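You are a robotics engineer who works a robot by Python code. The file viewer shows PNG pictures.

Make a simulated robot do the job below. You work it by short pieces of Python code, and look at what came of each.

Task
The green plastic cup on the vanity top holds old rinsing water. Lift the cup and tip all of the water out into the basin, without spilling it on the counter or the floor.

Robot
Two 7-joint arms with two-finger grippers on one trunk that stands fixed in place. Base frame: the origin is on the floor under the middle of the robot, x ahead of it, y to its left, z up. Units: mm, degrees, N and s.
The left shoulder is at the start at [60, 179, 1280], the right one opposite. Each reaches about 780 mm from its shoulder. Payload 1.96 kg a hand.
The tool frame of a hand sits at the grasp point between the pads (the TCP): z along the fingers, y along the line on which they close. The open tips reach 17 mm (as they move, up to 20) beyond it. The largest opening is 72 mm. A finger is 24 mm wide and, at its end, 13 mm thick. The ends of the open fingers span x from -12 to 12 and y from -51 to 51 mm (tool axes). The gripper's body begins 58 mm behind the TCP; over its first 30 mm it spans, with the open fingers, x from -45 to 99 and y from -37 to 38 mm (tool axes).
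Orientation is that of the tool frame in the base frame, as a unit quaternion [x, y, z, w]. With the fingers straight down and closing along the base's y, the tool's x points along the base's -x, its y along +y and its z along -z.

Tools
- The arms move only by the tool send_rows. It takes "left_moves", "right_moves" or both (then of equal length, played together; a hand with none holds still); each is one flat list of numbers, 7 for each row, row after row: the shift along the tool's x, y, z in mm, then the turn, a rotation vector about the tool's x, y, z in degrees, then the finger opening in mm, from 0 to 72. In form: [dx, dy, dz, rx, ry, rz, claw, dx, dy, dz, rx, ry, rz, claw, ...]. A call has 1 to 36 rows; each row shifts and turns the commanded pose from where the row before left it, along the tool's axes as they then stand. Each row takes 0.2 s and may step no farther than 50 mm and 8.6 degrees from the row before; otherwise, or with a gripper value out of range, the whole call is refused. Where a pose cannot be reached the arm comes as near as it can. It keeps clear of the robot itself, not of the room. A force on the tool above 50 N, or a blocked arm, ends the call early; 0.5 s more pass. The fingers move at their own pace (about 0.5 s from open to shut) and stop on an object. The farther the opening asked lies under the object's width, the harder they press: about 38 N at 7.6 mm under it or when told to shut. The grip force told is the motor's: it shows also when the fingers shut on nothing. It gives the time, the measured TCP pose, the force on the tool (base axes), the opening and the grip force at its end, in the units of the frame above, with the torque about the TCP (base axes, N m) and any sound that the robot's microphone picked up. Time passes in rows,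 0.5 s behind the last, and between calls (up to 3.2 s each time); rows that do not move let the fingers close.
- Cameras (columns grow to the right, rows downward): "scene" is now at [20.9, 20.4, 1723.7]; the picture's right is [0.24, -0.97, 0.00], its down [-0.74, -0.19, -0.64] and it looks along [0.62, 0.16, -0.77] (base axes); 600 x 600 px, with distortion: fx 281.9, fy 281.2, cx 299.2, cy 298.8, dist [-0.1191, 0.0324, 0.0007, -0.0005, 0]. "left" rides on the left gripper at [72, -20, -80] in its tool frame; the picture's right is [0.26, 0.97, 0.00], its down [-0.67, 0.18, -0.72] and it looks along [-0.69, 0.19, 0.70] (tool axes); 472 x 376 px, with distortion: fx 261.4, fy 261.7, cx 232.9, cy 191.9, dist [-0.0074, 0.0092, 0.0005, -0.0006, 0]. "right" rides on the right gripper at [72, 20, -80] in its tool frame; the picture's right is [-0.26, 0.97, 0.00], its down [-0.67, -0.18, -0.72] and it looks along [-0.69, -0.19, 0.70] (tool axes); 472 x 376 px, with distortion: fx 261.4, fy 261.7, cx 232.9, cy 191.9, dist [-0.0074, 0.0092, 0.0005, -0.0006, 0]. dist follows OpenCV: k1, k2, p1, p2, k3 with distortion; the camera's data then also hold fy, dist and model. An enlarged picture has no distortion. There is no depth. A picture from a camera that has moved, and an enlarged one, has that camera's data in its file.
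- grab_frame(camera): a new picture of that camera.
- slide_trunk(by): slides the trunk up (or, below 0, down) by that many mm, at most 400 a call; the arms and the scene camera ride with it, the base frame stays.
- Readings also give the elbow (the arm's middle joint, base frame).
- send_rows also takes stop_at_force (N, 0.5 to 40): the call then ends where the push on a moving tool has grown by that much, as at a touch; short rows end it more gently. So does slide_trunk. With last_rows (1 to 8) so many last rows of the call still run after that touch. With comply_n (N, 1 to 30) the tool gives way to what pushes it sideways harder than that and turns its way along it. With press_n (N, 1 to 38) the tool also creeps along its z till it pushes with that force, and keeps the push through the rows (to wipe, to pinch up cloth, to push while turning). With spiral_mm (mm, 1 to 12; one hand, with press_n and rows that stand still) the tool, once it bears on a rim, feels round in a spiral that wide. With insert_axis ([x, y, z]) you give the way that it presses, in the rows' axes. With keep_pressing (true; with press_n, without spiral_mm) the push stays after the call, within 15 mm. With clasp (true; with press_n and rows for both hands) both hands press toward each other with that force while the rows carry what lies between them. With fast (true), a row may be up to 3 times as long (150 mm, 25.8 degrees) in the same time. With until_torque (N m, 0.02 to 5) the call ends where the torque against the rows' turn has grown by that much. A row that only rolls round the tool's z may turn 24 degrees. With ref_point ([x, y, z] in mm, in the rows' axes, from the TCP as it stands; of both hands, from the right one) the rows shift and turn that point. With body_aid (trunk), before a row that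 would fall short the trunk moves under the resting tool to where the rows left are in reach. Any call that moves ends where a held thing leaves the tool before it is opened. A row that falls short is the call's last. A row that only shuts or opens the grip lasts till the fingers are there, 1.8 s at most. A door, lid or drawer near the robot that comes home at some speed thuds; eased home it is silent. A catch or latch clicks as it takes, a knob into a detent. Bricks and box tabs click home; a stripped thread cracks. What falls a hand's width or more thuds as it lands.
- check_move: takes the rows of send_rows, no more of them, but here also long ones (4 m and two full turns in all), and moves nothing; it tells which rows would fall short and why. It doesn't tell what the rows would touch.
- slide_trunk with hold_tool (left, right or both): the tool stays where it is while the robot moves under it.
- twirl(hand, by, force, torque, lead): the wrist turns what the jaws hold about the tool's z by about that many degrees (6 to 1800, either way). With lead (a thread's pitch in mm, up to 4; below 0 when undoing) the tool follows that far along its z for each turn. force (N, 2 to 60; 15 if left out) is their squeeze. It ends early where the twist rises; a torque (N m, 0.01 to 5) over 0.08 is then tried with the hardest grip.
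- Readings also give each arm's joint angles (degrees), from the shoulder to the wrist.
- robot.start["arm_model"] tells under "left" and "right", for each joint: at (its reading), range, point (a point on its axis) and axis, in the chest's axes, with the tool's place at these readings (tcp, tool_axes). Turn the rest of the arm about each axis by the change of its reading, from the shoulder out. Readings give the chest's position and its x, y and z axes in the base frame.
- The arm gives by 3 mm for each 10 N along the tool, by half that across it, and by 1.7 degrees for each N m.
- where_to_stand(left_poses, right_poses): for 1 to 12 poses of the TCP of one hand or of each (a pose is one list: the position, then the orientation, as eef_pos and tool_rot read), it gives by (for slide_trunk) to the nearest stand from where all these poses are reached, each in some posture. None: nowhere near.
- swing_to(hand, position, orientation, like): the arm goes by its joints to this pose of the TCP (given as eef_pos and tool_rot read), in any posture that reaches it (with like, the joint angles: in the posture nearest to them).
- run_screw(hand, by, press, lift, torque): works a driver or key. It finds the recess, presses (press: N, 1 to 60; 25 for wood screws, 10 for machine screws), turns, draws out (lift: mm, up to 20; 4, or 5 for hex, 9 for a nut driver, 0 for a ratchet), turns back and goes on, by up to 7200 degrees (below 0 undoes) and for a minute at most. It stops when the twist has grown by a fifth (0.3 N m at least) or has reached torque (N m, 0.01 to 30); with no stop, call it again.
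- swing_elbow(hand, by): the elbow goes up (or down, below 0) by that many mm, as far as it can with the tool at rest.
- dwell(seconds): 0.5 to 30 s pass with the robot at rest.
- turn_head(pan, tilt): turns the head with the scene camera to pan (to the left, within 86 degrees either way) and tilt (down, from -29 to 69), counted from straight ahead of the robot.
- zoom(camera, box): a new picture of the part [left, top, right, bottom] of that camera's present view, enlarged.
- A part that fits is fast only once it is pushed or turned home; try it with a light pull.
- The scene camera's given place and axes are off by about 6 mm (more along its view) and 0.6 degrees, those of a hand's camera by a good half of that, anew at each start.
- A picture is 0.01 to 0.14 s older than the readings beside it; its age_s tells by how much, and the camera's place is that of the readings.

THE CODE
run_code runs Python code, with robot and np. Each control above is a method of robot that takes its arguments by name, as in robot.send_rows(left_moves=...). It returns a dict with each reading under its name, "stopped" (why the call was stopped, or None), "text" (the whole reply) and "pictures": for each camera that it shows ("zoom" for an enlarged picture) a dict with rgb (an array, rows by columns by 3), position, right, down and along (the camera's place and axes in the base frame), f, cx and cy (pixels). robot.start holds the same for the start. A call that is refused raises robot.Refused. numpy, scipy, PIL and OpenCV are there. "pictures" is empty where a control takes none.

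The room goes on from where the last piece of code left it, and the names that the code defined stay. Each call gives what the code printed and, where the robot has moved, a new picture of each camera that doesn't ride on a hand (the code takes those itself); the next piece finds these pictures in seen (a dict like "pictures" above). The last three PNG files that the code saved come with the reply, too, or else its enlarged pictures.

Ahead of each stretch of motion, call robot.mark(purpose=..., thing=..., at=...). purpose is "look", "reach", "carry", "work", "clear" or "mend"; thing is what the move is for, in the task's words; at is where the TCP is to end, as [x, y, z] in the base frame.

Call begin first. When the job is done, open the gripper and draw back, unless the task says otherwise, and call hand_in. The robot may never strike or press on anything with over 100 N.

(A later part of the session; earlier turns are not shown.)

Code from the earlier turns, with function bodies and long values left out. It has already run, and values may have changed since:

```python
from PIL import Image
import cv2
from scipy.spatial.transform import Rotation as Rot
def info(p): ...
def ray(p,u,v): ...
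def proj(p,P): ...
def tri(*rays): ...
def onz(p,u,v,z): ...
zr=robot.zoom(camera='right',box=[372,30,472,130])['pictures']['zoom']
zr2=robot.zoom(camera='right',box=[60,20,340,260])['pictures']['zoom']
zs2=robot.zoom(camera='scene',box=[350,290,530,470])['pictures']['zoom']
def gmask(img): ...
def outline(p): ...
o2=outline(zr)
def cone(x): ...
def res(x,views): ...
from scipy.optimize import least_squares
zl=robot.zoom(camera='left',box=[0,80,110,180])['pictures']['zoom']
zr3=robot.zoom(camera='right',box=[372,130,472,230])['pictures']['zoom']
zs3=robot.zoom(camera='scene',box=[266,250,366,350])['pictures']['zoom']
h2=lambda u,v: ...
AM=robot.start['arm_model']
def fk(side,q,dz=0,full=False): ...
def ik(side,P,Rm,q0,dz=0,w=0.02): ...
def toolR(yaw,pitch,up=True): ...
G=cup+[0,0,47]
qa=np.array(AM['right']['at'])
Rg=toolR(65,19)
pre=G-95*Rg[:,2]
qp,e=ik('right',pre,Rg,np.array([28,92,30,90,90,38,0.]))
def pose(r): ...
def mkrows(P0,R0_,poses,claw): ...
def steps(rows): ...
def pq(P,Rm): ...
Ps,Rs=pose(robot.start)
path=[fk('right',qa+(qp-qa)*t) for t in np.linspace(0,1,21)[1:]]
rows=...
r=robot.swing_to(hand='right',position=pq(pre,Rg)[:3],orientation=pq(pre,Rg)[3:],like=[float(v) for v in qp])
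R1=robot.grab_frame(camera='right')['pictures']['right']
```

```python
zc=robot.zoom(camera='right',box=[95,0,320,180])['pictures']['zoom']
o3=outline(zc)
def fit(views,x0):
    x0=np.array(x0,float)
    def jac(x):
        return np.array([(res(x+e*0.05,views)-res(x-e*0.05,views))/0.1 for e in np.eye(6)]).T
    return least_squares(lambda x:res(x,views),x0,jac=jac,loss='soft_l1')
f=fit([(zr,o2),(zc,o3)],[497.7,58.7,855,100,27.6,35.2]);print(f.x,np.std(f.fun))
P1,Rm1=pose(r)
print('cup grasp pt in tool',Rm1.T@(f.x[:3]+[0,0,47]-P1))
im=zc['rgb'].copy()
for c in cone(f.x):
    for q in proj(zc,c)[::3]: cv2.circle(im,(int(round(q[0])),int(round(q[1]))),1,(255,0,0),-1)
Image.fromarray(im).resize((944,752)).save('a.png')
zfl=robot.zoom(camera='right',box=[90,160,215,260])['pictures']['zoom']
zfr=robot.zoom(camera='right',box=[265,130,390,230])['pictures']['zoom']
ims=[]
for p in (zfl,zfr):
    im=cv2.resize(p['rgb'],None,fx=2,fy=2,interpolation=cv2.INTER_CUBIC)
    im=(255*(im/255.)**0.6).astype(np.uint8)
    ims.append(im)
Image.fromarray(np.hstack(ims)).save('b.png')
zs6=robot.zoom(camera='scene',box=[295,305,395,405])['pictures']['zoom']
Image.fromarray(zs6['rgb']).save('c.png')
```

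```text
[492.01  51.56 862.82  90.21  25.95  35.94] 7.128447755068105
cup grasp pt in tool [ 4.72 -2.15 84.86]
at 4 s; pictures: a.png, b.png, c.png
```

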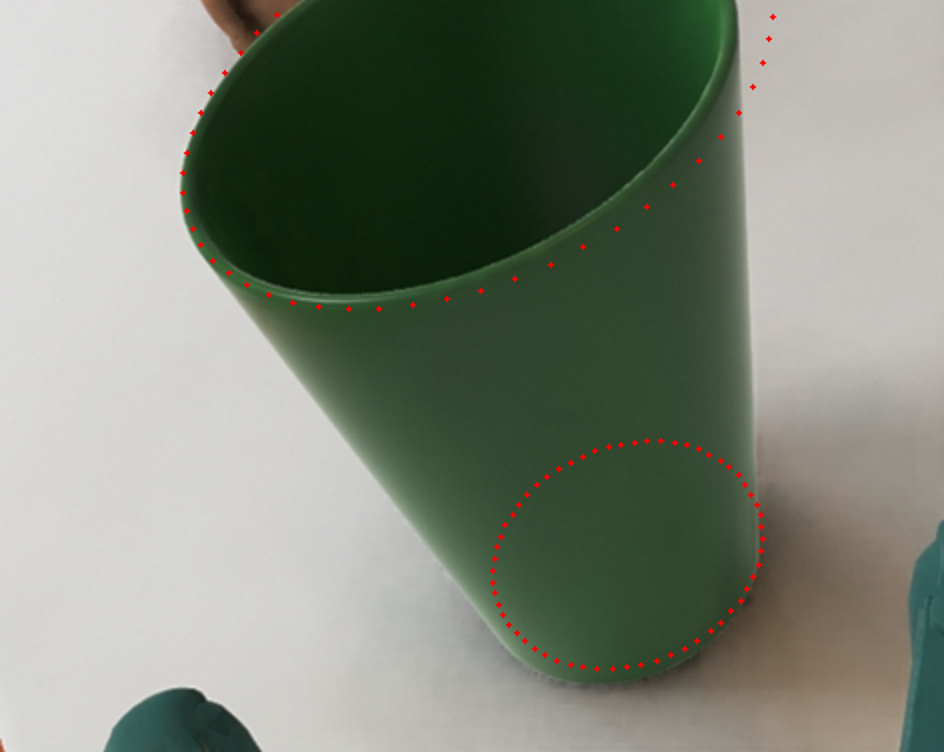

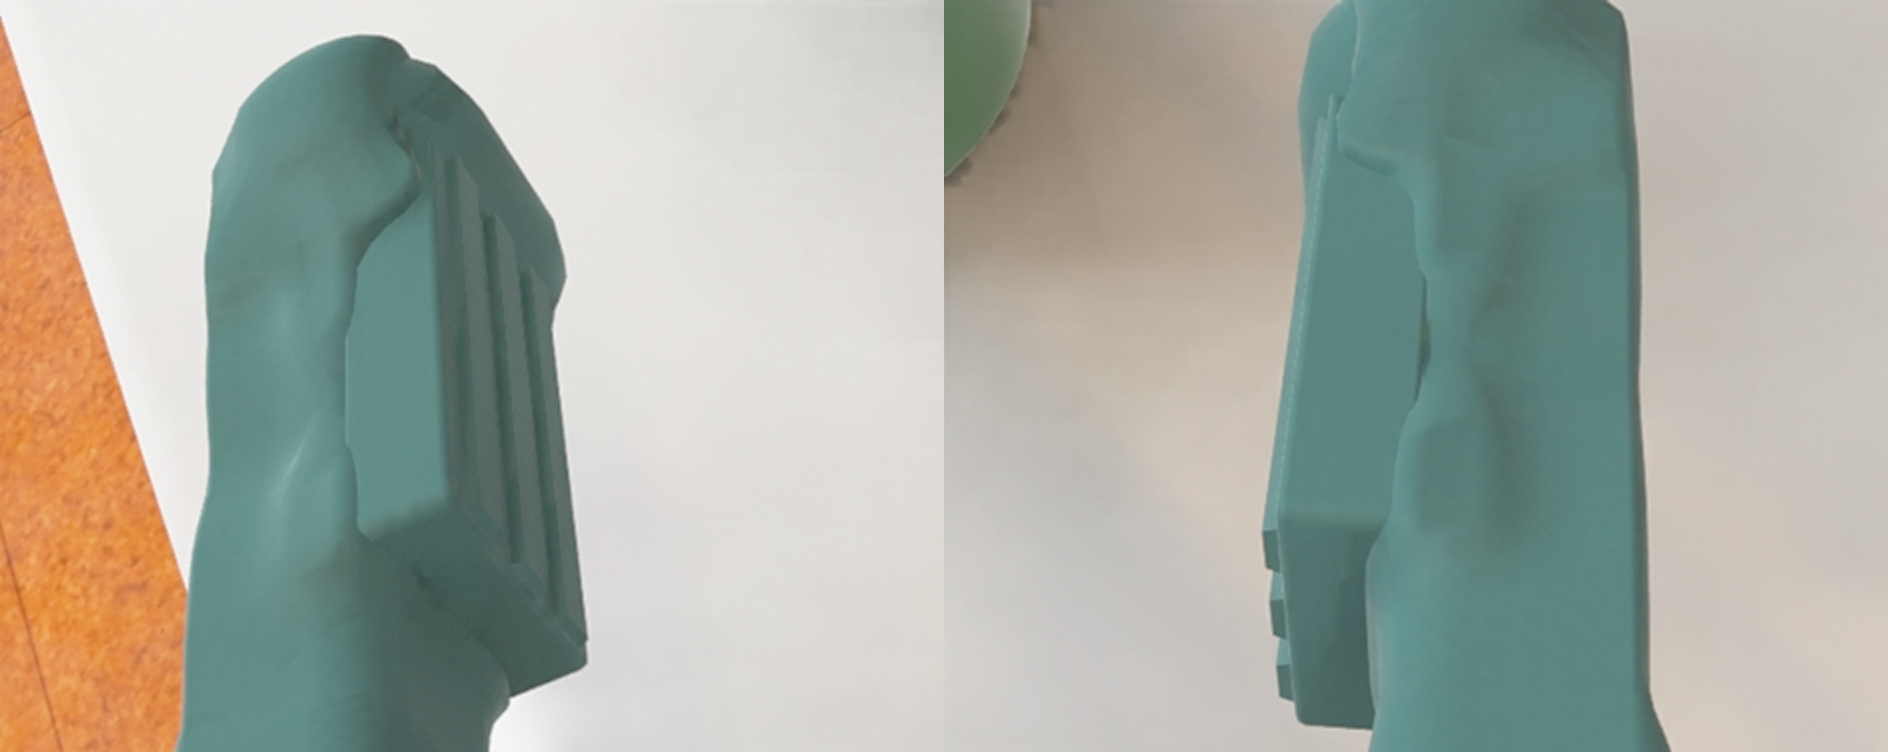

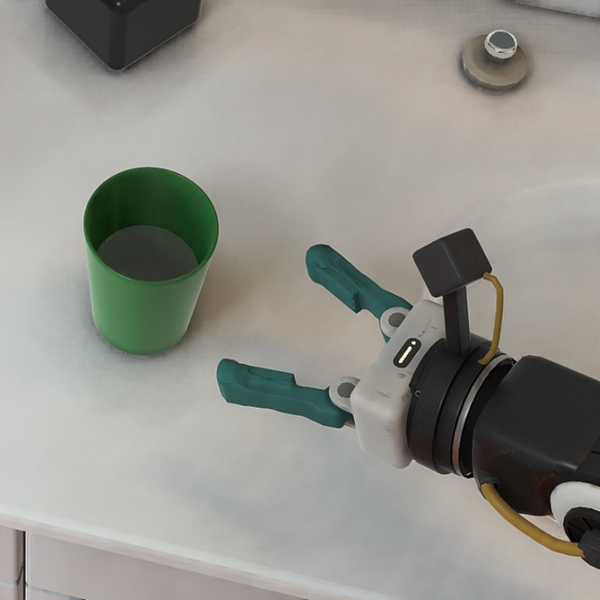

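```python
def outline2(p):
    a=p['rgb'].astype(float);a=cv2.GaussianBlur(a,(0,0),0.6)
    m=((a[...,1]-np.maximum(a[...,0],a[...,2]))>7).astype(np.uint8)
    n,l,st,_=cv2.connectedComponentsWithStats(m)
    k=1+np.argmax(st[1:,4])
    c=max(cv2.findContours((l==k).astype(np.uint8),cv2.RETR_EXTERNAL,cv2.CHAIN_APPROX_NONE)[0],key=len)[:,0]
    hull=cv2.convexHull(c);H,W=m.shape
    return np.array([q for q in c if abs(cv2.pointPolygonTest(hull,(float(q[0]),float(q[1])),True))<3 and 3<q[0]<W-4 and 3<q[1]<H-4],float)
O={k:outline2(p) for k,p in dict(zr=zr,zc=zc,zs6=zs6).items()}
def adj(p,e):
    M=np.c_[p['right'],p['down'],p['along']]
    M2=M@Rot.from_rotvec(e[3:],degrees=True).as_matrix()
    q=dict(p);q['position']=p['position']+M@e[:3];q['right'],q['down'],q['along']=M2.T
    return q
rimc=np.array([h2(*q) for q in [(330,299),(450,283),(560,238),(660,160),(715,85)]])
def full(x,show=False):
    c=x[:6];eR=x[6:12];eS=x[12:18];eL=x[18:24];pump=x[24:27];cor=x[27:30];pad=x[30:33];piv=x[33:36];red=x[36:39];dr=x[39:42]
    out={}
    out['zr']=res(c,[(adj(zr,eR),O['zr'][::2])])*0.4
    out['zc']=res(c,[(adj(zc,eR),O['zc'][::2])])*0.4
    out['zs']=res(c,[(adj(zs6,eS),O['zs6'][::2])])*0.4
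    hull=cv2.convexHull(proj(adj(zc,eR),cone(c-[0,0,0,0,0,1])[1]).astype(np.float32))
    out['rim']=np.array([cv2.pointPolygonTest(hull,(float(q[0]),float(q[1])),True) for q in rimc])*0.5
    pr=lambda p,e,P,uv,sg:(proj(adj(p,e),P)[0]-uv)/sg
    out['pump']=np.r_[pr(zl,eL,pump,h2(93,574),1.5),pr(zr3,eR,pump,h2(914,584),2),pr(zs3,eS,pump,h2(612,425),1.5)]
    out['cor']=np.r_[pr(zl,eL,cor,h2(298,98),3),pr(zr3,eR,cor,h2(668,110),3),pr(zs3,eS,cor,h2(584,803),3)]
    out['red']=np.r_[pr(zs2,eS,red,(194,73),1),pr(zr2,eR,red,(337,311),1)]
    out['dr']=np.r_[pr(zs2,eS,dr,(233,298),1),pr(zr2,eR,dr,(237,145),1)]
    T=lambda v:P1+Rm1@np.array(v)
    out['pad']=np.r_[pr(zfl,eR,T(pad*[1,-1,1]),h2(447,496),3),pr(zfl,eR,T(pad*[-1,-1,1]),h2(588,664),3),pr(zfr,eR,T(pad),h2(1279-944,514),3),pr(zfr,eR,T(pad*[-1,1,1]),h2(1297-944,724),3)]
    h3=lambda u,v:((u+.5)/3-.5,(v+.5)/3-.5)
    out['piv']=np.r_[pr(R1,eR,T(piv*[1,-1,1]),h3(409,914),1),pr(R1,eR,T(piv),h3(951,853),1),pr(zs6,eS,T(piv*[1,-1,1]),(345,389),1.5),pr(zs6,eS,T(piv),(396,320),1.5)]
    out['prior']=np.r_[eR[:3]/2.5,eR[3:]/.3,eL[:3]/2.5,eL[3:]/.3,eS[:3]/5,eS[3:]/.5,(pad[1]-36.7)/0.7]
    if show:
        for k,v in out.items():print(k,np.sqrt(np.mean(v**2)).round(2))
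    return np.concatenate(list(out.values()))
x0=np.r_[497.7,58.7,855,100,27.6,35.2,np.zeros(18),717,118,980,665,112,858,10,36.7,-20,12,33,-50,725,-245,917,540,-350,730]
jac=lambda x:np.array([(full(x+e*0.02)-full(x-e*0.02))/0.04 for e in np.eye(len(x))]).T
F=least_squares(full,x0,jac=jac,loss='soft_l1',max_nfev=40)
full(F.x,True);print(F.x.reshape(-1,6))
print('cup grasp pt in tool',Rm1.T@(F.x[:3]+[0,0,45]-P1))
p=adj(zc,F.x[6:12]);im=zc['rgb'].copy()
for c in cone(F.x[:6]):
    for q in proj(p,c)[::3]: cv2.circle(im,(int(round(q[0])),int(round(q[1]))),1,(255,0,0),-1)
for q in O['zc'][::3]: im[int(q[1]),int(q[0])]=(0,0,255)
Image.fromarray(im).resize((944,752)).save('a.png')
```

```text
zr 0.15
zc 0.22
zs 0.23
rim 0.39
pump 0.17
cor 0.35
red 0.08
dr 0.5
pad 0.19
piv 0.52
prior 2.42
[[ 494.98   63.22  850.18   99.66   29.05   36.9 ]
 [   1.69   -3.12   -2.02    0.06   -0.11   -0.21]
 [   1.61   -2.27    0.25    0.27    0.35    0.22]
 [   0.32   -1.04   -0.18    0.17    0.02    0.09]
 [ 713.03  118.99  979.08  661.11  112.9   856.92]
 [   7.98   29.48  -18.31    9.44   25.36  -48.24]
 [ 735.69 -249.6   910.33  543.98 -352.81  716.88]]
cup grasp pt in tool [ -5.27  -4.34 100.81]
at 4 s; pictures: a.png
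```

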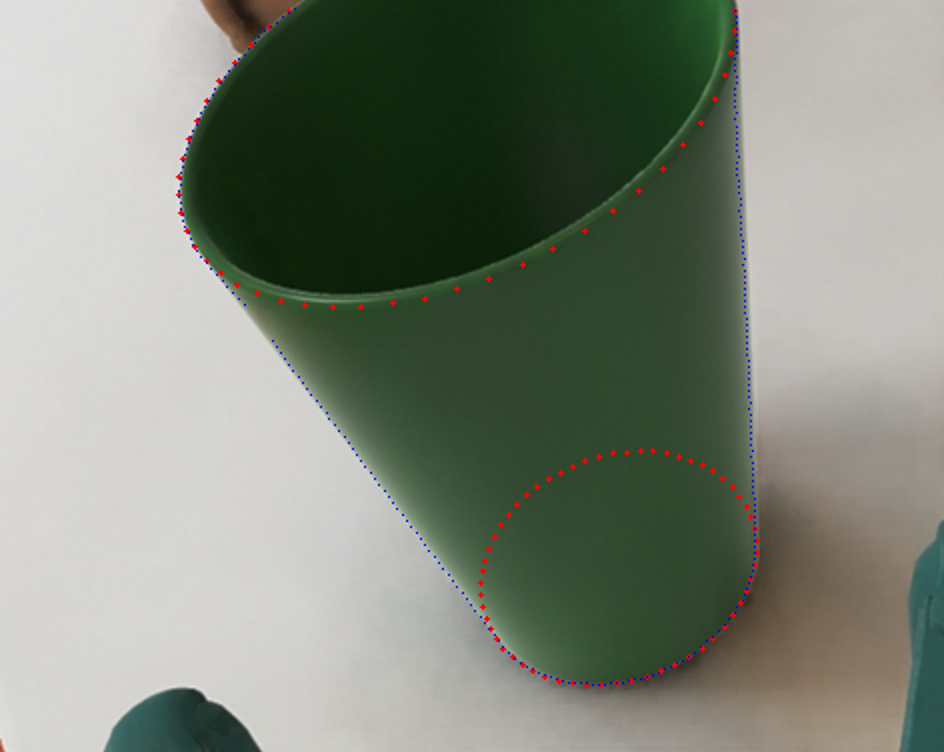

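```python
full0=full
def full2(x):
    v=full0(x);return v[:-1]
jac2=lambda x:np.array([(full2(x+e*0.02)-full2(x-e*0.02))/0.04 for e in np.eye(len(x))]).T
F=least_squares(full2,F.x,jac=jac2,loss='soft_l1',max_nfev=30);print(F.x.reshape(-1,6))
eR=F.x[6:12];eS=F.x[12:18]
def ontoolx(p,e,uv,x):
    o,d=ray(adj(p,e),*uv);o=Rm1.T@(o-P1);d=Rm1.T@d
    return o+d*(x-o[0])/d[0]
for uv,x in (((447,496),8),((440,330),8),((430,150),8),((588,664),-8),((553,320),-8),((566,272),-10),((555,220),-10),((413,170),10),((400,75),10),((360,35),10),((212,175),10),((515,560),0),((495,215),0)):
    print('L',uv,ontoolx(zfl,eR,h2(*uv),x))
for uv,x in (((1279,514),8),((1305,320),8),((1338,115),8),((1298,120),-10),((1310,35),-10),((1355,60),10),((1622,15),10)):
    print('R',uv,ontoolx(zfr,eR,h2(uv[0]-944,uv[1]),x))
for uv in ((293,374),(240,364),(224,359),(218,372),(224,400),(355,296),(318,264),(308,250),(325,244)):
    print('S',uv,ontoolx(zs6,eS,uv,8))
print('cup grasp pt in tool',Rm1.T@(F.x[:3]+[0,0,45]-P1))
print('spout',tri(ray(adj(zs2,eS),290,145),ray(adj(zr2,eR),249,271)))
zs7=robot.zoom(camera='scene',box=[325,335,380,390])['pictures']['zoom']
Image.fromarray(zs7['rgb']).save('a.png')
zs8=robot.zoom(camera='scene',box=[390,280,490,380])['pictures']['zoom']
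Image.fromarray(zs8['rgb']).save('b.png')
# water level
for zz in (890,895,900,905,910): print(zz,np.linalg.norm(onz(adj(zs6,eS),148,225,zz)[:2]-F.x[:2]))
```

```text
[[ 494.96   63.3   849.93   99.66   29.04   36.92]
 [   1.66   -2.95   -1.74    0.1    -0.09   -0.23]
 [   1.81   -2.43    0.34    0.26    0.32    0.21]
 [   0.41   -1.11   -0.11    0.18    0.03    0.1 ]
 [ 713.04  119.14  978.77  661.08  113.07  856.59]
 [   7.95   29.34  -18.41    9.34   25.29  -48.21]
 [ 735.97 -249.5   909.83  543.82 -352.59  717.04]]
L (447, 496) [  8.   -29.35 -18.43]
L (440, 330) [  8.   -32.7   -6.61]
L (430, 150) [  8.   -37.27   8.96]
L (588, 664) [ -8.   -29.25 -18.3 ]
L (553, 320) [ -8.   -36.97   9.12]
L (566, 272) [-10.   -38.29  15.63]
L (555, 220) [-10.   -40.25  21.21]
L (413, 170) [ 10.   -36.25   4.9 ]
L (400, 75) [ 10.  -39.6  14.3]
L (360, 35) [ 10.   -43.81  19.46]
L (212, 175) [ 10.   -50.61   8.37]
L (515, 560) [  0.   -30.03 -16.68]
L (495, 215) [  0.   -37.58  11.28]
R (1279, 514) [  8.    29.36 -18.52]
R (1305, 320) [ 8.   32.97 -6.64]
R (1338, 115) [ 8.   37.81  8.35]
R (1298, 120) [-10.    39.66  31.59]
R (1310, 35) [-10.    42.38  40.74]
R (1355, 60) [10.   39.14 10.08]
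R (1622, 15) [10.   52.21  9.08]
S (293, 374) [  8.   -29.65 -19.09]
S (240, 364) [  8.   -37.79   8.52]
S (224, 359) [  8.   -39.24  17.75]
S (218, 372) [  8.   -47.62  15.78]
S (224, 400) [  8.   -60.46   3.04]
S (355, 296) [  8.    28.63 -20.56]
S (318, 264) [ 8.   38.16  8.54]
S (308, 250) [ 8.   44.07 18.73]
S (325, 244) [ 8.   52.02 12.73]
cup grasp pt in tool [ -5.48  -4.4  100.95]
spout (array([ 728.75, -396.41,  805.25]), [7.284743716286275, 7.284743716286384])
890 34.6402835048258
895 31.60156234893792
900 28.563084768460005
905 25.52493774887552
910 22.48725527215418
at 4 s; pictures: a.png, b.png
```

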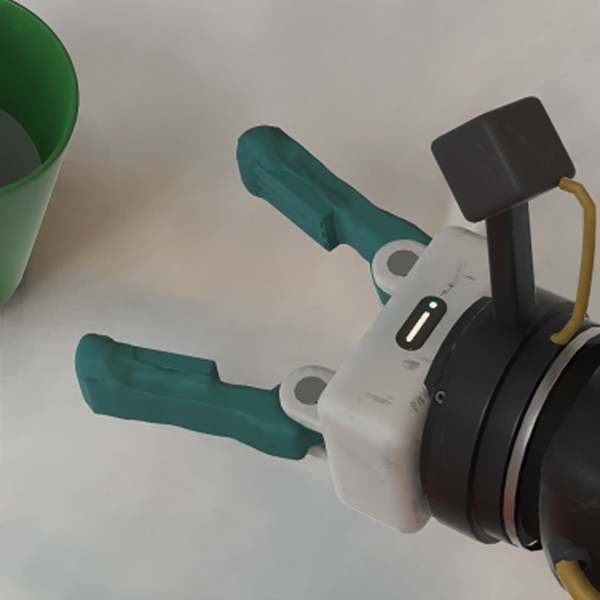

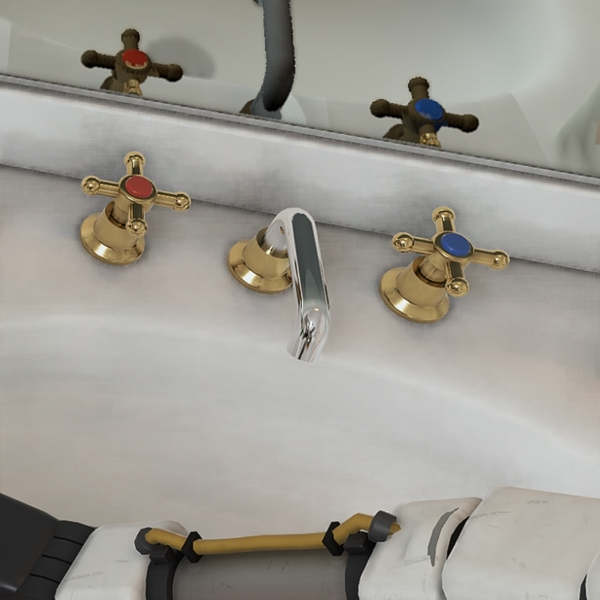

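```python
cupx=F.x[:6].copy()
hdir=np.array([np.cos(np.radians(65)),np.sin(np.radians(65)),0])
Gf=cupx[:3]+[0,0,43]-10*hdir
def ease(t): return t*t*(3-2*t)
def bez(pts,t):
    pts=[np.array(p,float) for p in pts]
    while len(pts)>1: pts=[a+(b-a)*t for a,b in zip(pts,pts[1:])]
    return pts[0]
path=[(bez([P1,Gf-55*Rg[:,2],Gf-28*Rg[:,2],Gf],ease(t)),Rg) for t in np.linspace(0,1,9)[1:]]
robot.mark(purpose='reach',thing='green plastic cup',at=[float(v) for v in Gf])
r=robot.send_rows(right_moves=mkrows(P1,Rm1,path,72))
print(Gf);print(r['text'])
R2=robot.grab_frame(camera='right')['pictures']['right']
def overlay(p,e,curves,k=3):
    im=cv2.resize(p['rgb'],None,fx=k,fy=k,interpolation=cv2.INTER_CUBIC)
    for c in curves:
        for q in proj(adj(p,e),c)[::3]:
            if np.abs(q).max()<5000: cv2.circle(im,(int(round((q[0]+.5)*k-.5)),int(round((q[1]+.5)*k-.5))),1,(255,0,0),-1)
    return Image.fromarray(im)
overlay(R2,eR,cone(cupx),2).save('a.png')
zz=robot.zoom(camera='scene',box=[295,315,365,385])['pictures']['zoom']
overlay(zz,eS,cone(cupx),1).save('b.png')
```

```text
[490.73  54.23 892.93]
time: 5.4
left_eef_pos: [430.6, 433.6, 1245.0]
left_tool_rot: [0.0, 1.0, 0.0, -0.001]
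left_contact_force: [0.8, 0.1, -0.7]
left_wrist_torque: [-0.01, -0.01, 0.01]
left_opening: 72.2
left_grasp_force: 0.0
left_joint angles: [-14.8, 50.5, -79.2, 86.6, -130.3, -83.8, 114.2]
left_elbow: [272.8, 156.5, 1445.6]
right_eef_pos: [490.6, 55.1, 894.0]
right_tool_rot: [0.687, 0.437, 0.489, -0.313]
right_contact_force: [0.4, 0.1, -0.5]
right_wrist_torque: [0.03, 0.04, -0.01]
right_opening: 71.9
right_grasp_force: 0.2
right_joint angles: [24.3, 100.2, 38.4, 82.4, 85.6, 33.1, -1.6]
right_elbow: [308.8, -265.0, 1204.0]
right joints allow a turn about the tool's z of: [170.0, -220.0]
trunk travel left (down, up): [-825.0, 165.0]
chest position: [3.0, 0.5, 1278.5]
chest axes: [[1.0, 0.0, -0.0024], [0.0, 1.0, -0.0006], [0.0024, 0.0006, 1.0]]
head pan, tilt: [14.2, 50.0]
at 5 s; pictures: scene, a.png, b.png
```

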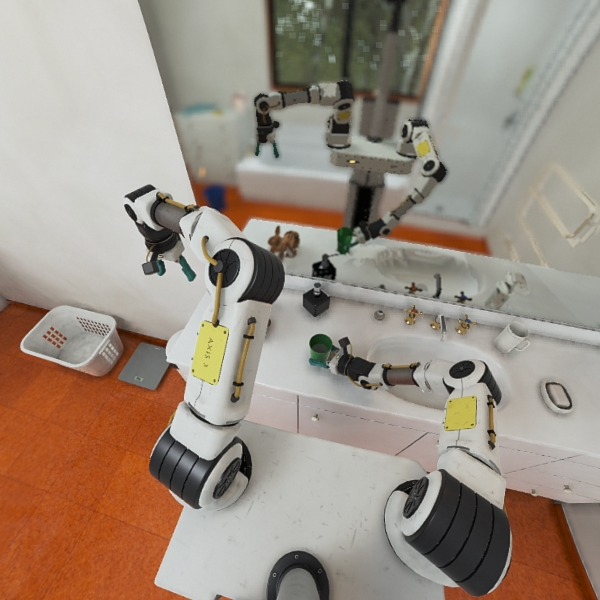

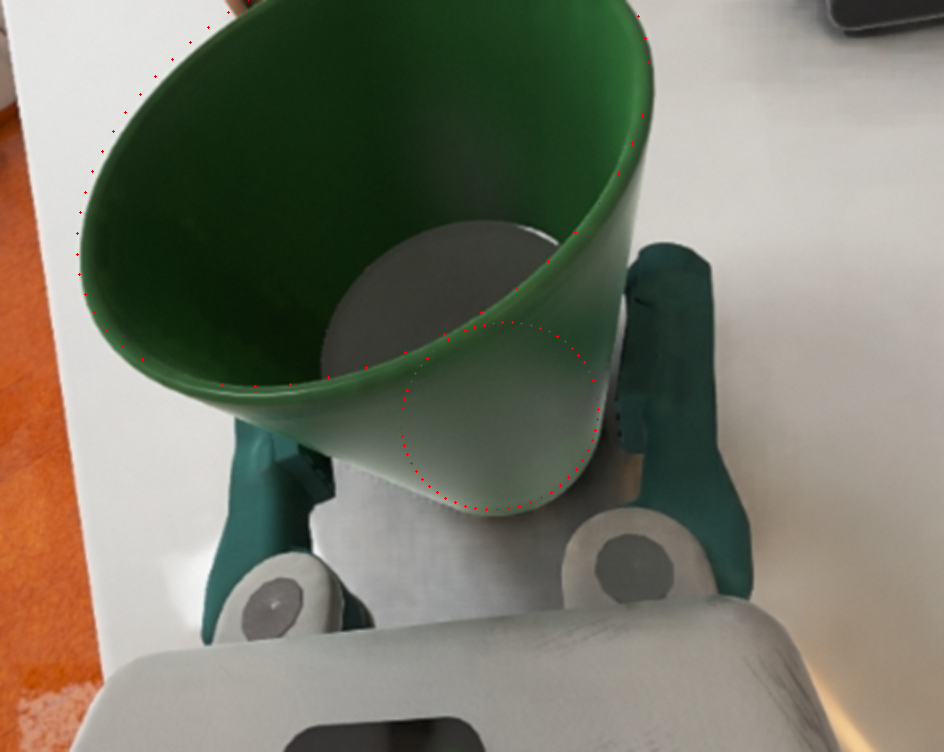

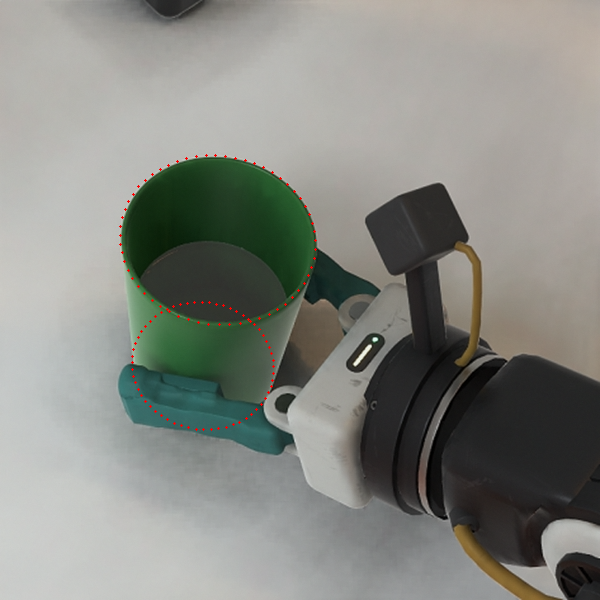

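```python
r=robot.send_rows(right_moves=[0,0,0,0,0,0,62])
def brief(r):
    print(r['stopped']);print('\n'.join(l for l in r['text'].split('\n') if not l.startswith(('left','chest','head','trunk'))))
brief(r)
R3=robot.grab_frame(camera='right')['pictures']['right']
overlay(R3,eR,cone(cupx),2).save('a.png')
zz=robot.zoom(camera='scene',box=[295,315,365,385])['pictures']['zoom']
overlay(zz,eS,cone(cupx),1).save('b.png')
o,d=ray(adj(zs8,eS),301,357);print('spout',o+d*(-353-o[1])/d[1])
o,d=ray(adj(zs8,eS),316,322);print('spout bend',o+d*(-353-o[1])/d[1])
o,d=ray(adj(zr2,eR),249,271);print('spout',o+d*(-353-o[1])/d[1])
for n,(u,v) in dict(r=(50,175),f1=(120,112),f2=(200,83),f3=(310,68),f4=(385,82),l=(420,140),b1=(350,250),b2=(230,275),e1=(0,97),e2=(300,2)).items():
    print(n,onz(adj(zr2,eR),u,v,850).round())
```

```text
None
time: 6.8
right_eef_pos: [491.3, 53.5, 893.3]
right_tool_rot: [0.687, 0.436, 0.49, -0.312]
right_contact_force: [-0.2, -0.2, -0.5]
right_mean force: [0.13, 0.06, 0.21]
right_wrist_torque: [-0.02, -0.03, -0.01]
right_opening: 68.4
right_grasp_force: 22.8
right_joint angles: [24.4, 100.2, 38.3, 82.5, 85.6, 33.1, -1.7]
right_elbow: [305.0, -268.4, 1205.7]
right joints allow a turn about the tool's z of: [170.0, -220.0]
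spout [ 637.39 -353.    890.49]
spout bend [ 647.5  -353.    916.05]
spout [ 637.85 -353.    894.78]
r [ 456. -554.  850.]
f1 [ 407. -426.  850.]
f2 [ 401. -329.  850.]
f3 [ 417. -215.  850.]
f4 [ 451. -143.  850.]
l [ 527. -110.  850.]
b1 [ 677. -215.  850.]
b2 [ 681. -402.  850.]
e1 [ 359. -542.  850.]
e2 [ 358. -211.  850.]
at 7 s; pictures: scene, a.png, b.png
```

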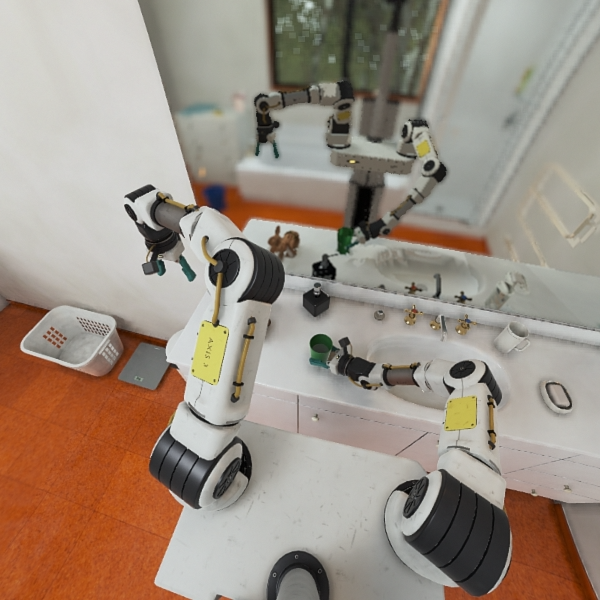

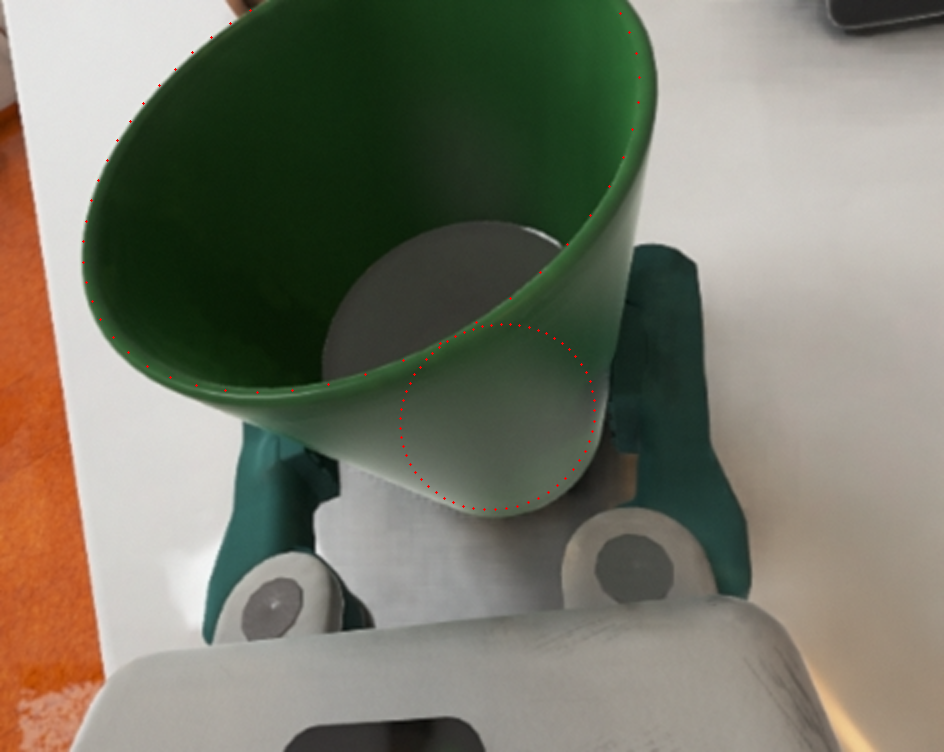

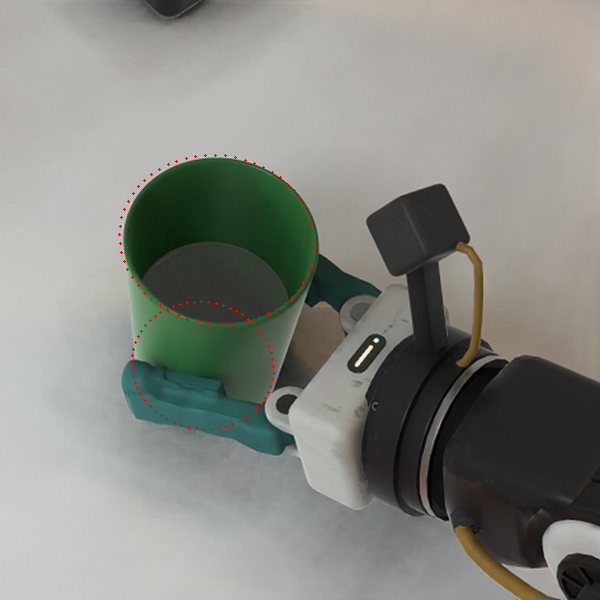

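```python
Pp=np.array([532.,-272,918]);yp=33
Rz=lambda a:Rot.from_euler('z',a,degrees=True).as_matrix()
carry=[]
for t in np.linspace(0,1,19)[1:]:
    u=ease(t)
    P=bez([Gf,Gf+[0,0,60],Gf+[10,-90,75],Pp+[0,70,30],Pp],u)
    fr=np.clip((P[1]-Gf[1])/(Pp[1]-Gf[1]),0,1)
    carry.append((P,toolR(65+(yp-65)*fr,19)))
rows=mkrows(Gf,Rg,carry,62);print(steps(rows))
Rp=toolR(yp,19)
cup_t=[(c-Gf)@Rg for c in cone(cupx)]
for ph in (0,45,60,75,90,110,130):
    Rm=Rp@Rz(ph);rim=Pp+cup_t[1]@Rm.T;ax=Rm@Rg.T@[0,0,1]
    print(ph,np.degrees(np.arccos(ax[2])).round(),rim[np.argmin(rim[:,2])].round(),ax,(Pp+Rm@[95,38,-65]).round())
chk=robot.check_move(right_moves=rows+[0,0,0,0,0,130,62])['text'];print(chk)
if 'every row is in reach' in chk:
    robot.mark(purpose='carry',thing='green plastic cup',at=[float(v) for v in Pp])
    r=robot.send_rows(right_moves=rows);brief(r)
    def look():
        P,Rm=pose(r);cs=[P+c@Rm.T for c in cup_t]
        p=robot.grab_frame(camera='right')['pictures']['right'];overlay(p,eR,cs,2).save('a.png')
        zz=robot.zoom(camera='scene',box=[350,290,510,450])['pictures']['zoom'];Image.fromarray(zz['rgb']).save('b.png')
    look()
```

```text
(18, np.float64(37.3), np.float64(3.6))
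0 0.0 [ 572. -286.  975.] [ 0. -0.  1.] [ 527. -320. 1029.]
45 42.0 [ 569. -328.  934.] [ 0.29 -0.61  0.74] [ 543. -377.  977.]
60 56.0 [ 567. -332.  917.] [ 0.32 -0.77  0.55] [ 540. -388.  953.]
75 70.0 [ 563. -332.  900.] [ 0.31 -0.89  0.34] [ 532. -393.  928.]
90 84.0 [ 557. -328.  884.] [ 0.26 -0.96  0.11] [ 522. -392.  903.]
110 102.0 [ 548. -318.  866.] [ 0.14 -0.97 -0.2 ] [ 503. -382.  875.]
130 118.0 [ 539. -302.  854.] [-0.03 -0.88 -0.47] [ 482. -362.  854.]
every row is in reach
None
time: 11.0
right_eef_pos: [533.9, -272.6, 918.8]
right_tool_rot: [0.779, 0.231, 0.559, -0.164]
right_contact_force: [0.2, 0.5, -1.4]
right_wrist_torque: [0.0, 0.02, 0.0]
right_opening: 68.4
right_grasp_force: 22.1
right_joint angles: [58.1, 90.8, 30.4, 84.4, 82.6, 41.4, 8.0]
right_elbow: [216.1, -398.8, 1247.6]
right joints allow a turn about the tool's z of: [160.0, -260.0]
at 11 s; pictures: scene, a.png, b.png
```

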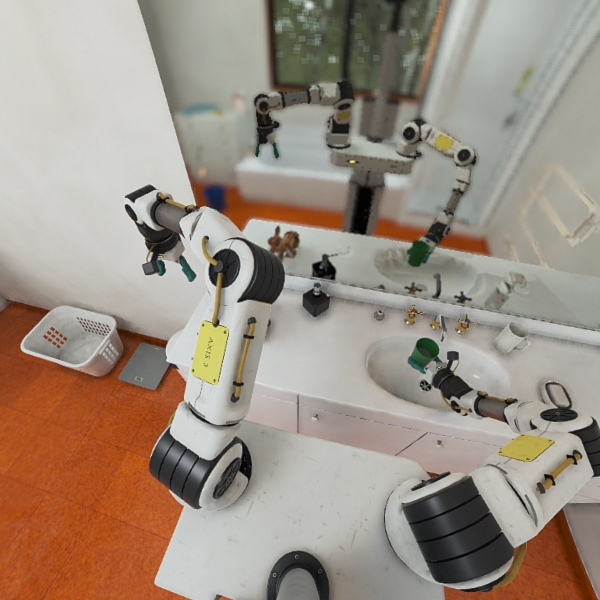

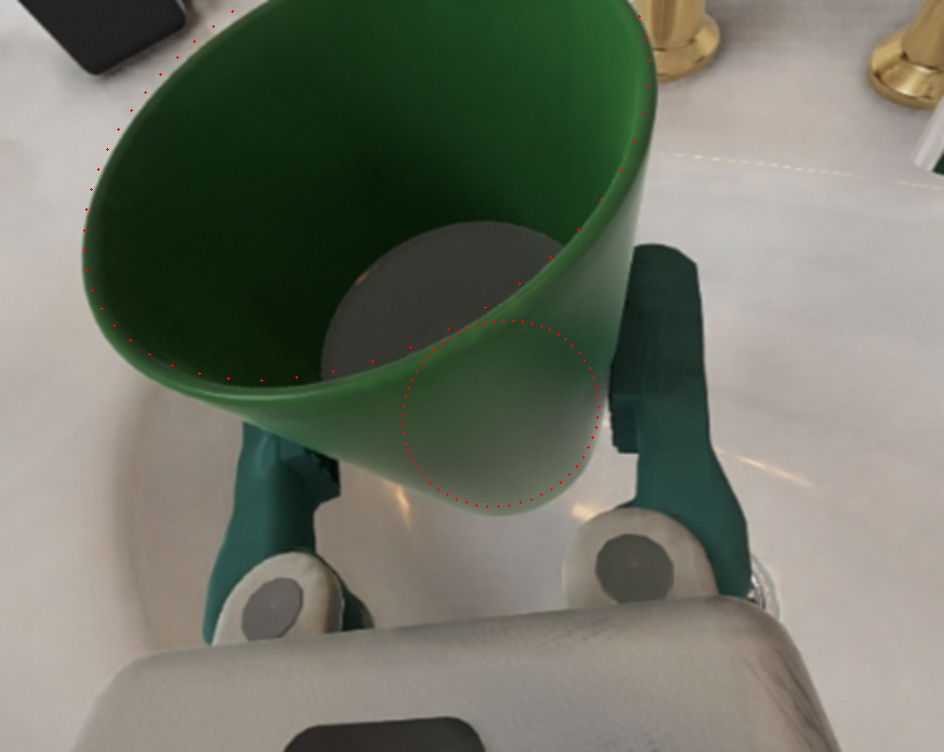

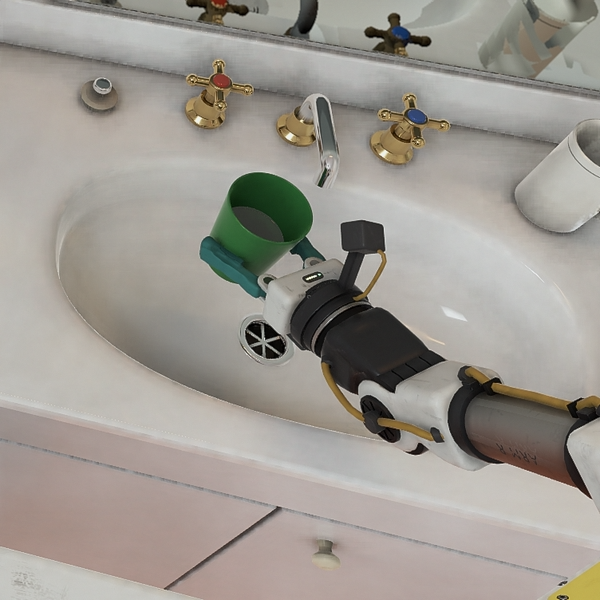

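```python
dph=[3,6,8,8,8,7,6,4]+[3]*15+[4,5,6,7,7,6,3,2]
phs=np.cumsum(dph);print(len(phs),phs[-1])
from scipy.interpolate import PchipInterpolator
off=PchipInterpolator([0,55,90,135],[[0,0,0],[-6,-2,-6],[-3,-6,0],[4,-22,14]])
pour=[(Pp+off(ph),Rp@Rz(ph)) for ph in phs]
pour+= [pour[-1]]*5
rows=mkrows(Pp,Rp,pour,62);print(steps(rows))
robot.mark(purpose='work',thing='tip the water out of the green plastic cup into the basin',at=[float(v) for v in pour[-1][0]])
r=robot.send_rows(right_moves=rows);brief(r);look()
```

```text
31 135
(36, np.float64(4.0), np.float64(8.0))
None
time: 18.2
right_eef_pos: [535.5, -293.9, 932.9]
right_tool_rot: [-0.514, 0.633, -0.064, 0.576]
right_contact_force: [-0.5, -0.8, 0.2]
right_mean force: [-0.1, -0.01, -0.5]
right_wrist_torque: [0.01, 0.01, -0.01]
right_opening: 68.0
right_grasp_force: 20.3
right_joint angles: [57.8, 86.9, 28.2, 84.2, 81.6, 43.3, 147.4]
right_elbow: [218.3, -397.5, 1265.0]
right joints allow a turn about the tool's z of: [20.0, -360.0]
at 18 s; pictures: scene, a.png, b.png
```

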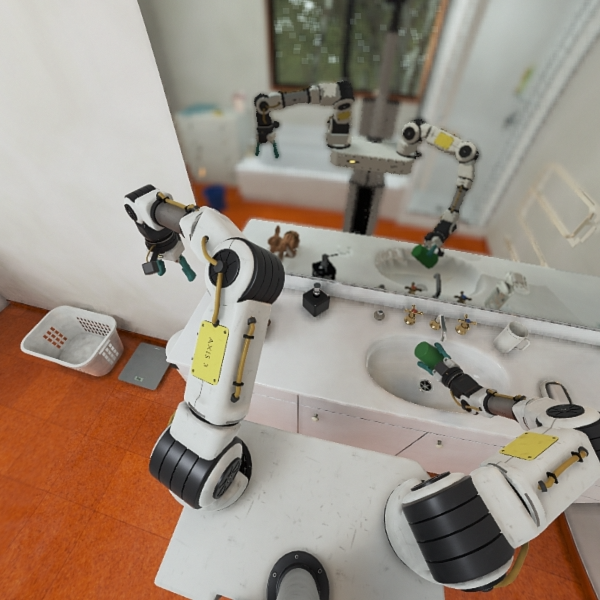

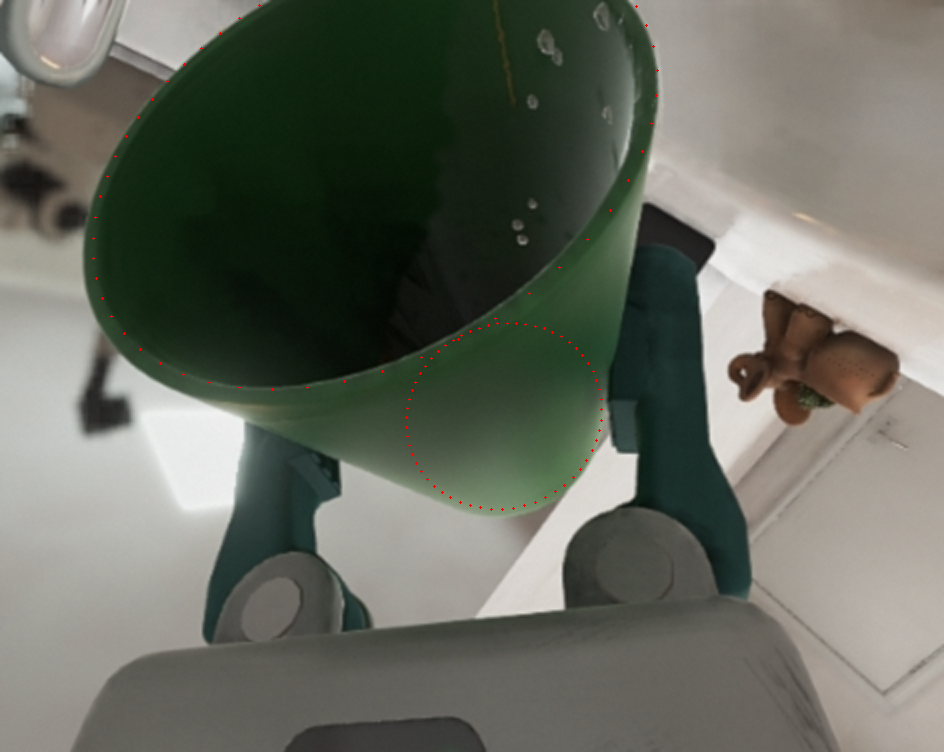

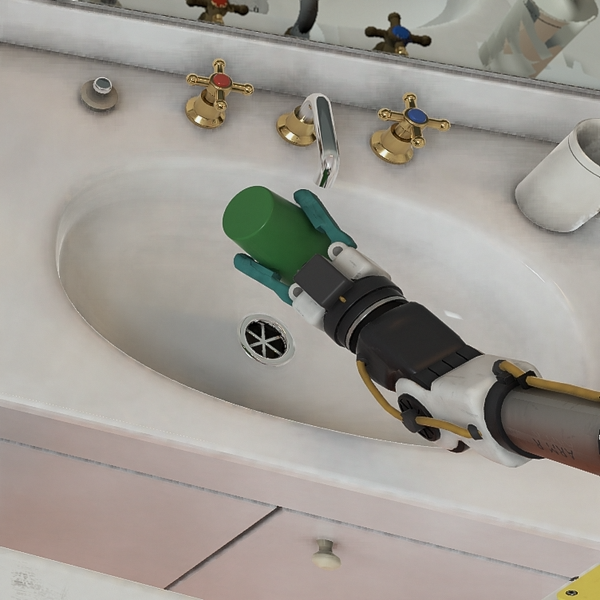

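```python
Pe,Re=pour[-1]
d=[3,6]+[8.2]*14+[6,3.7,1.5];phs=list(135-np.cumsum(d));print(phs[-1])
N=35;phs+= [0]*(N-len(phs))
Pd=Gf+[0,0,5]
back=[]
for i in range(N):
    t=np.clip((i+1-12)/(N-12),0,1);u=ease(t)
    P=bez([Pe,Pe+[0,80,12],Gf+[10,-90,65],Gf+[0,0,55],Pd],u)
    fr=np.clip((P[1]-Pe[1])/(Gf[1]-Pe[1]),0,1)
    back.append((P,toolR(yp+(65-yp)*fr,19)@Rz(phs[i])))
rows=mkrows(Pe,Re,back,62);print(steps(rows),back[18][0])
chk=robot.check_move(right_moves=rows)['text'];print(chk)
if 'every row is in reach' in chk:
    robot.mark(purpose='carry',thing='green plastic cup',at=[float(v) for v in Gf])
    r=robot.send_rows(right_moves=rows);brief(r)
    if r['stopped'] is None:
        r=robot.send_rows(right_moves=mkrows(Pd,Rg,[(Gf+[0,0,z],Rg) for z in (3,1.5,0.3,-0.6,-1.3)],62),stop_at_force=3);brief(r)
    p=robot.grab_frame(camera='right')['pictures']['right'];overlay(p,eR,cone(cupx),2).save('a.png')
    zz=robot.zoom(camera='scene',box=[295,315,365,385])['pictures']['zoom']
    overlay(zz,eS,cone(cupx),1).save('b.png')
```

```text
0.0
(35, np.float64(31.1), np.float64(8.7)) [ 528.07 -201.86  942.1 ]
every row is in reach
Traceback (most recent call last):
  File "code17", line 16, in <module>
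    r=robot.send_rows(right_moves=rows);brief(r)
Refused: row 16 steps farther than a row can; nothing moved
at 18 s; pictures: scene
```

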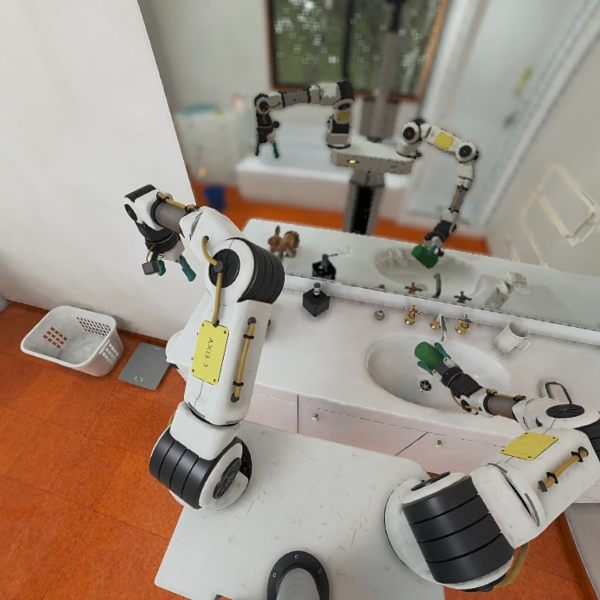

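```python
d=[3,6.5]+[8.3]*11+[8,7.8,7.4,6,3.5,1.5];phs=list(135-np.cumsum(d));print(phs[-1])
phs+= [0]*(N-len(phs))
back=[]
for i in range(N):
    t=np.clip((i+1-12)/(N-12),0,1);u=ease(t)
    P=bez([Pe,Pe+[0,80,12],Gf+[10,-90,65],Gf+[0,0,55],Pd],u)
    fr=np.clip((P[1]-Pe[1])/(Gf[1]-Pe[1]),0,1)
    back.append((P,toolR(yp+(65-yp)*fr,19)@Rz(phs[i])))
rows=mkrows(Pe,Re,back,62);print(steps(rows))
robot.mark(purpose='carry',thing='green plastic cup',at=[float(v) for v in Gf])
r=robot.send_rows(right_moves=rows);brief(r)
if r['stopped'] is None:
    r=robot.send_rows(right_moves=mkrows(Pd,Rg,[(Gf+[0,0,z],Rg) for z in (3,1.5,0.3,-0.6,-1.3)],62),stop_at_force=3);brief(r)
p=robot.grab_frame(camera='right')['pictures']['right'];overlay(p,eR,cone(cupx),2).save('a.png')
zz=robot.zoom(camera='scene',box=[295,315,365,385])['pictures']['zoom']
overlay(zz,eS,cone(cupx),1).save('b.png')
```

```text
0.0
(35, np.float64(31.1), np.float64(8.4))
None
time: 25.7
right_eef_pos: [491.5, 55.7, 897.0]
right_tool_rot: [0.687, 0.437, 0.49, -0.312]
right_contact_force: [0.2, 0.4, -1.0]
right_wrist_torque: [-0.02, 0.03, 0.01]
right_opening: 68.0
right_grasp_force: 20.1
right_joint angles: [35.0, 109.3, 50.2, 83.5, 64.3, 20.8, 4.7]
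right_elbow: [278.3, -299.9, 1170.5]
right joints allow a turn about the tool's z of: [170.0, -180.0]
stopped in row 5 (right hand): the force on the tool changed by as much as was asked; the commanded pose now lies on the row's line, as far along as the tool got
time: 27.4
right_eef_pos: [492.0, 56.1, 893.0]
right_tool_rot: [0.687, 0.436, 0.49, -0.311]
right_contact_force: [0.2, 0.2, 0.5]
right_wrist_torque: [0.02, 0.03, -0.01]
right_opening: 68.0
right_grasp_force: 20.5
right_joint angles: [34.3, 109.9, 49.9, 82.2, 64.1, 21.5, 5.1]
right_elbow: [277.1, -295.0, 1166.5]
right joints allow a turn about the tool's z of: [170.0, -160.0]
stopped in row 5 (right hand): the force on the tool changed by as much as was asked; the commanded pose now lies on the row's line, as far along as the tool got
at 27 s; pictures: scene, a.png, b.png
```

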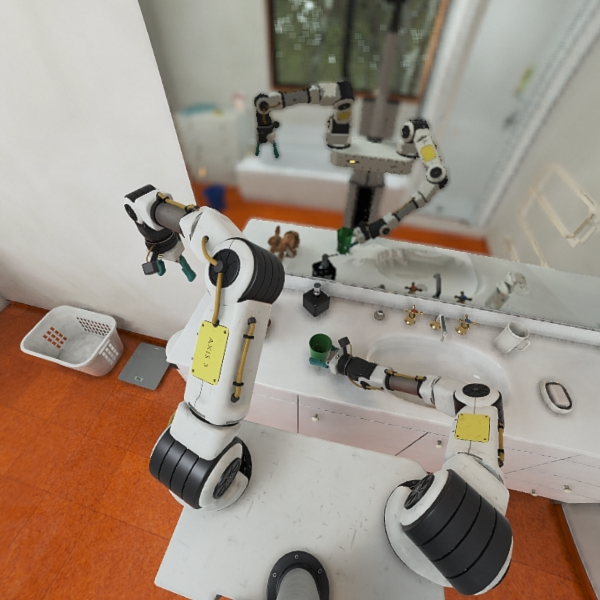

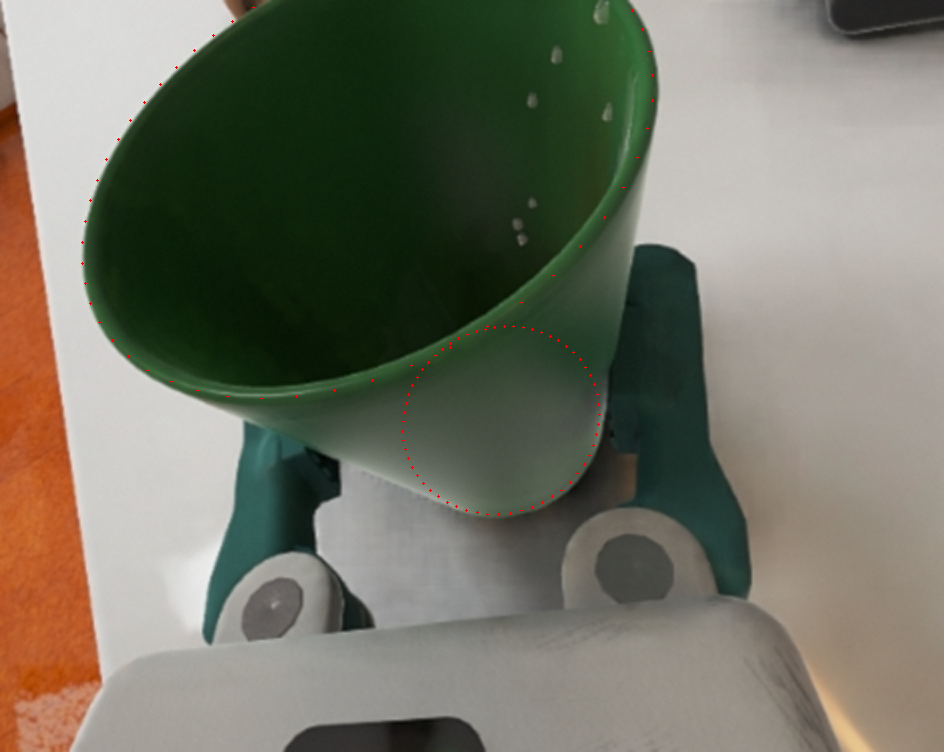

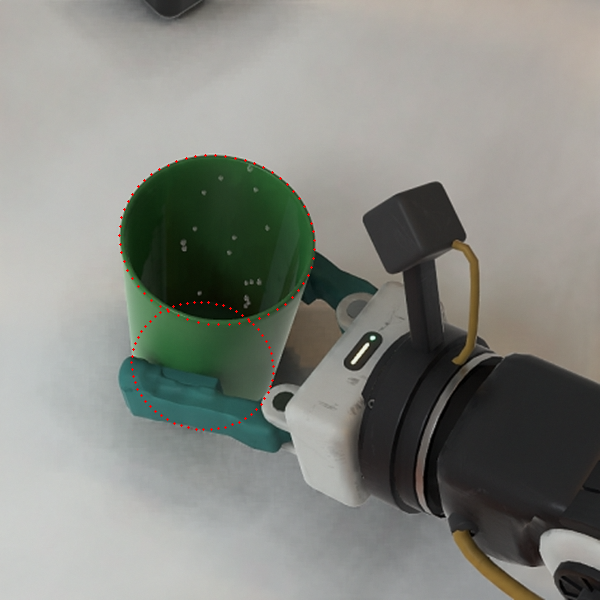

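```python
Pc,_=pose(r)
Pend=Pc-125*hdir+[0,0,120]
path=[(Pc,Rg)]+[(bez([Pc,Pc-55*hdir+[0,0,5],Pc-110*hdir+[0,0,30],Pend],ease(t)),Rg) for t in np.linspace(0,1,11)[1:]]
rows=mkrows(Pc,Rg,path,72);print(steps(rows))
robot.mark(purpose='clear',thing='green plastic cup',at=[float(v) for v in Pend])
r=robot.send_rows(right_moves=rows);brief(r)
zz=robot.zoom(camera='scene',box=[285,315,355,385])['pictures']['zoom']
overlay(zz,eS,cone(cupx),1).save('a.png')
zz=robot.zoom(camera='scene',box=[270,250,510,490])['pictures']['zoom']
Image.fromarray(zz['rgb']).resize((1000,1000),Image.LANCZOS).save('b.png')
```

```text
(11, np.float64(27.1), np.float64(0.0))
None
time: 30.3
right_eef_pos: [439.0, -57.4, 1013.6]
right_tool_rot: [0.688, 0.436, 0.49, -0.312]
right_contact_force: [0.2, 0.1, 0.6]
right_wrist_torque: [-0.01, 0.0, 0.01]
right_opening: 72.2
right_grasp_force: 0.0
right_joint angles: [59.6, 82.6, 46.6, 116.8, 63.2, 23.2, 9.4]
right_elbow: [218.9, -396.4, 1289.0]
right joints allow a turn about the tool's z of: [170.0, -290.0]
at 30 s; pictures: scene, a.png, b.png
```

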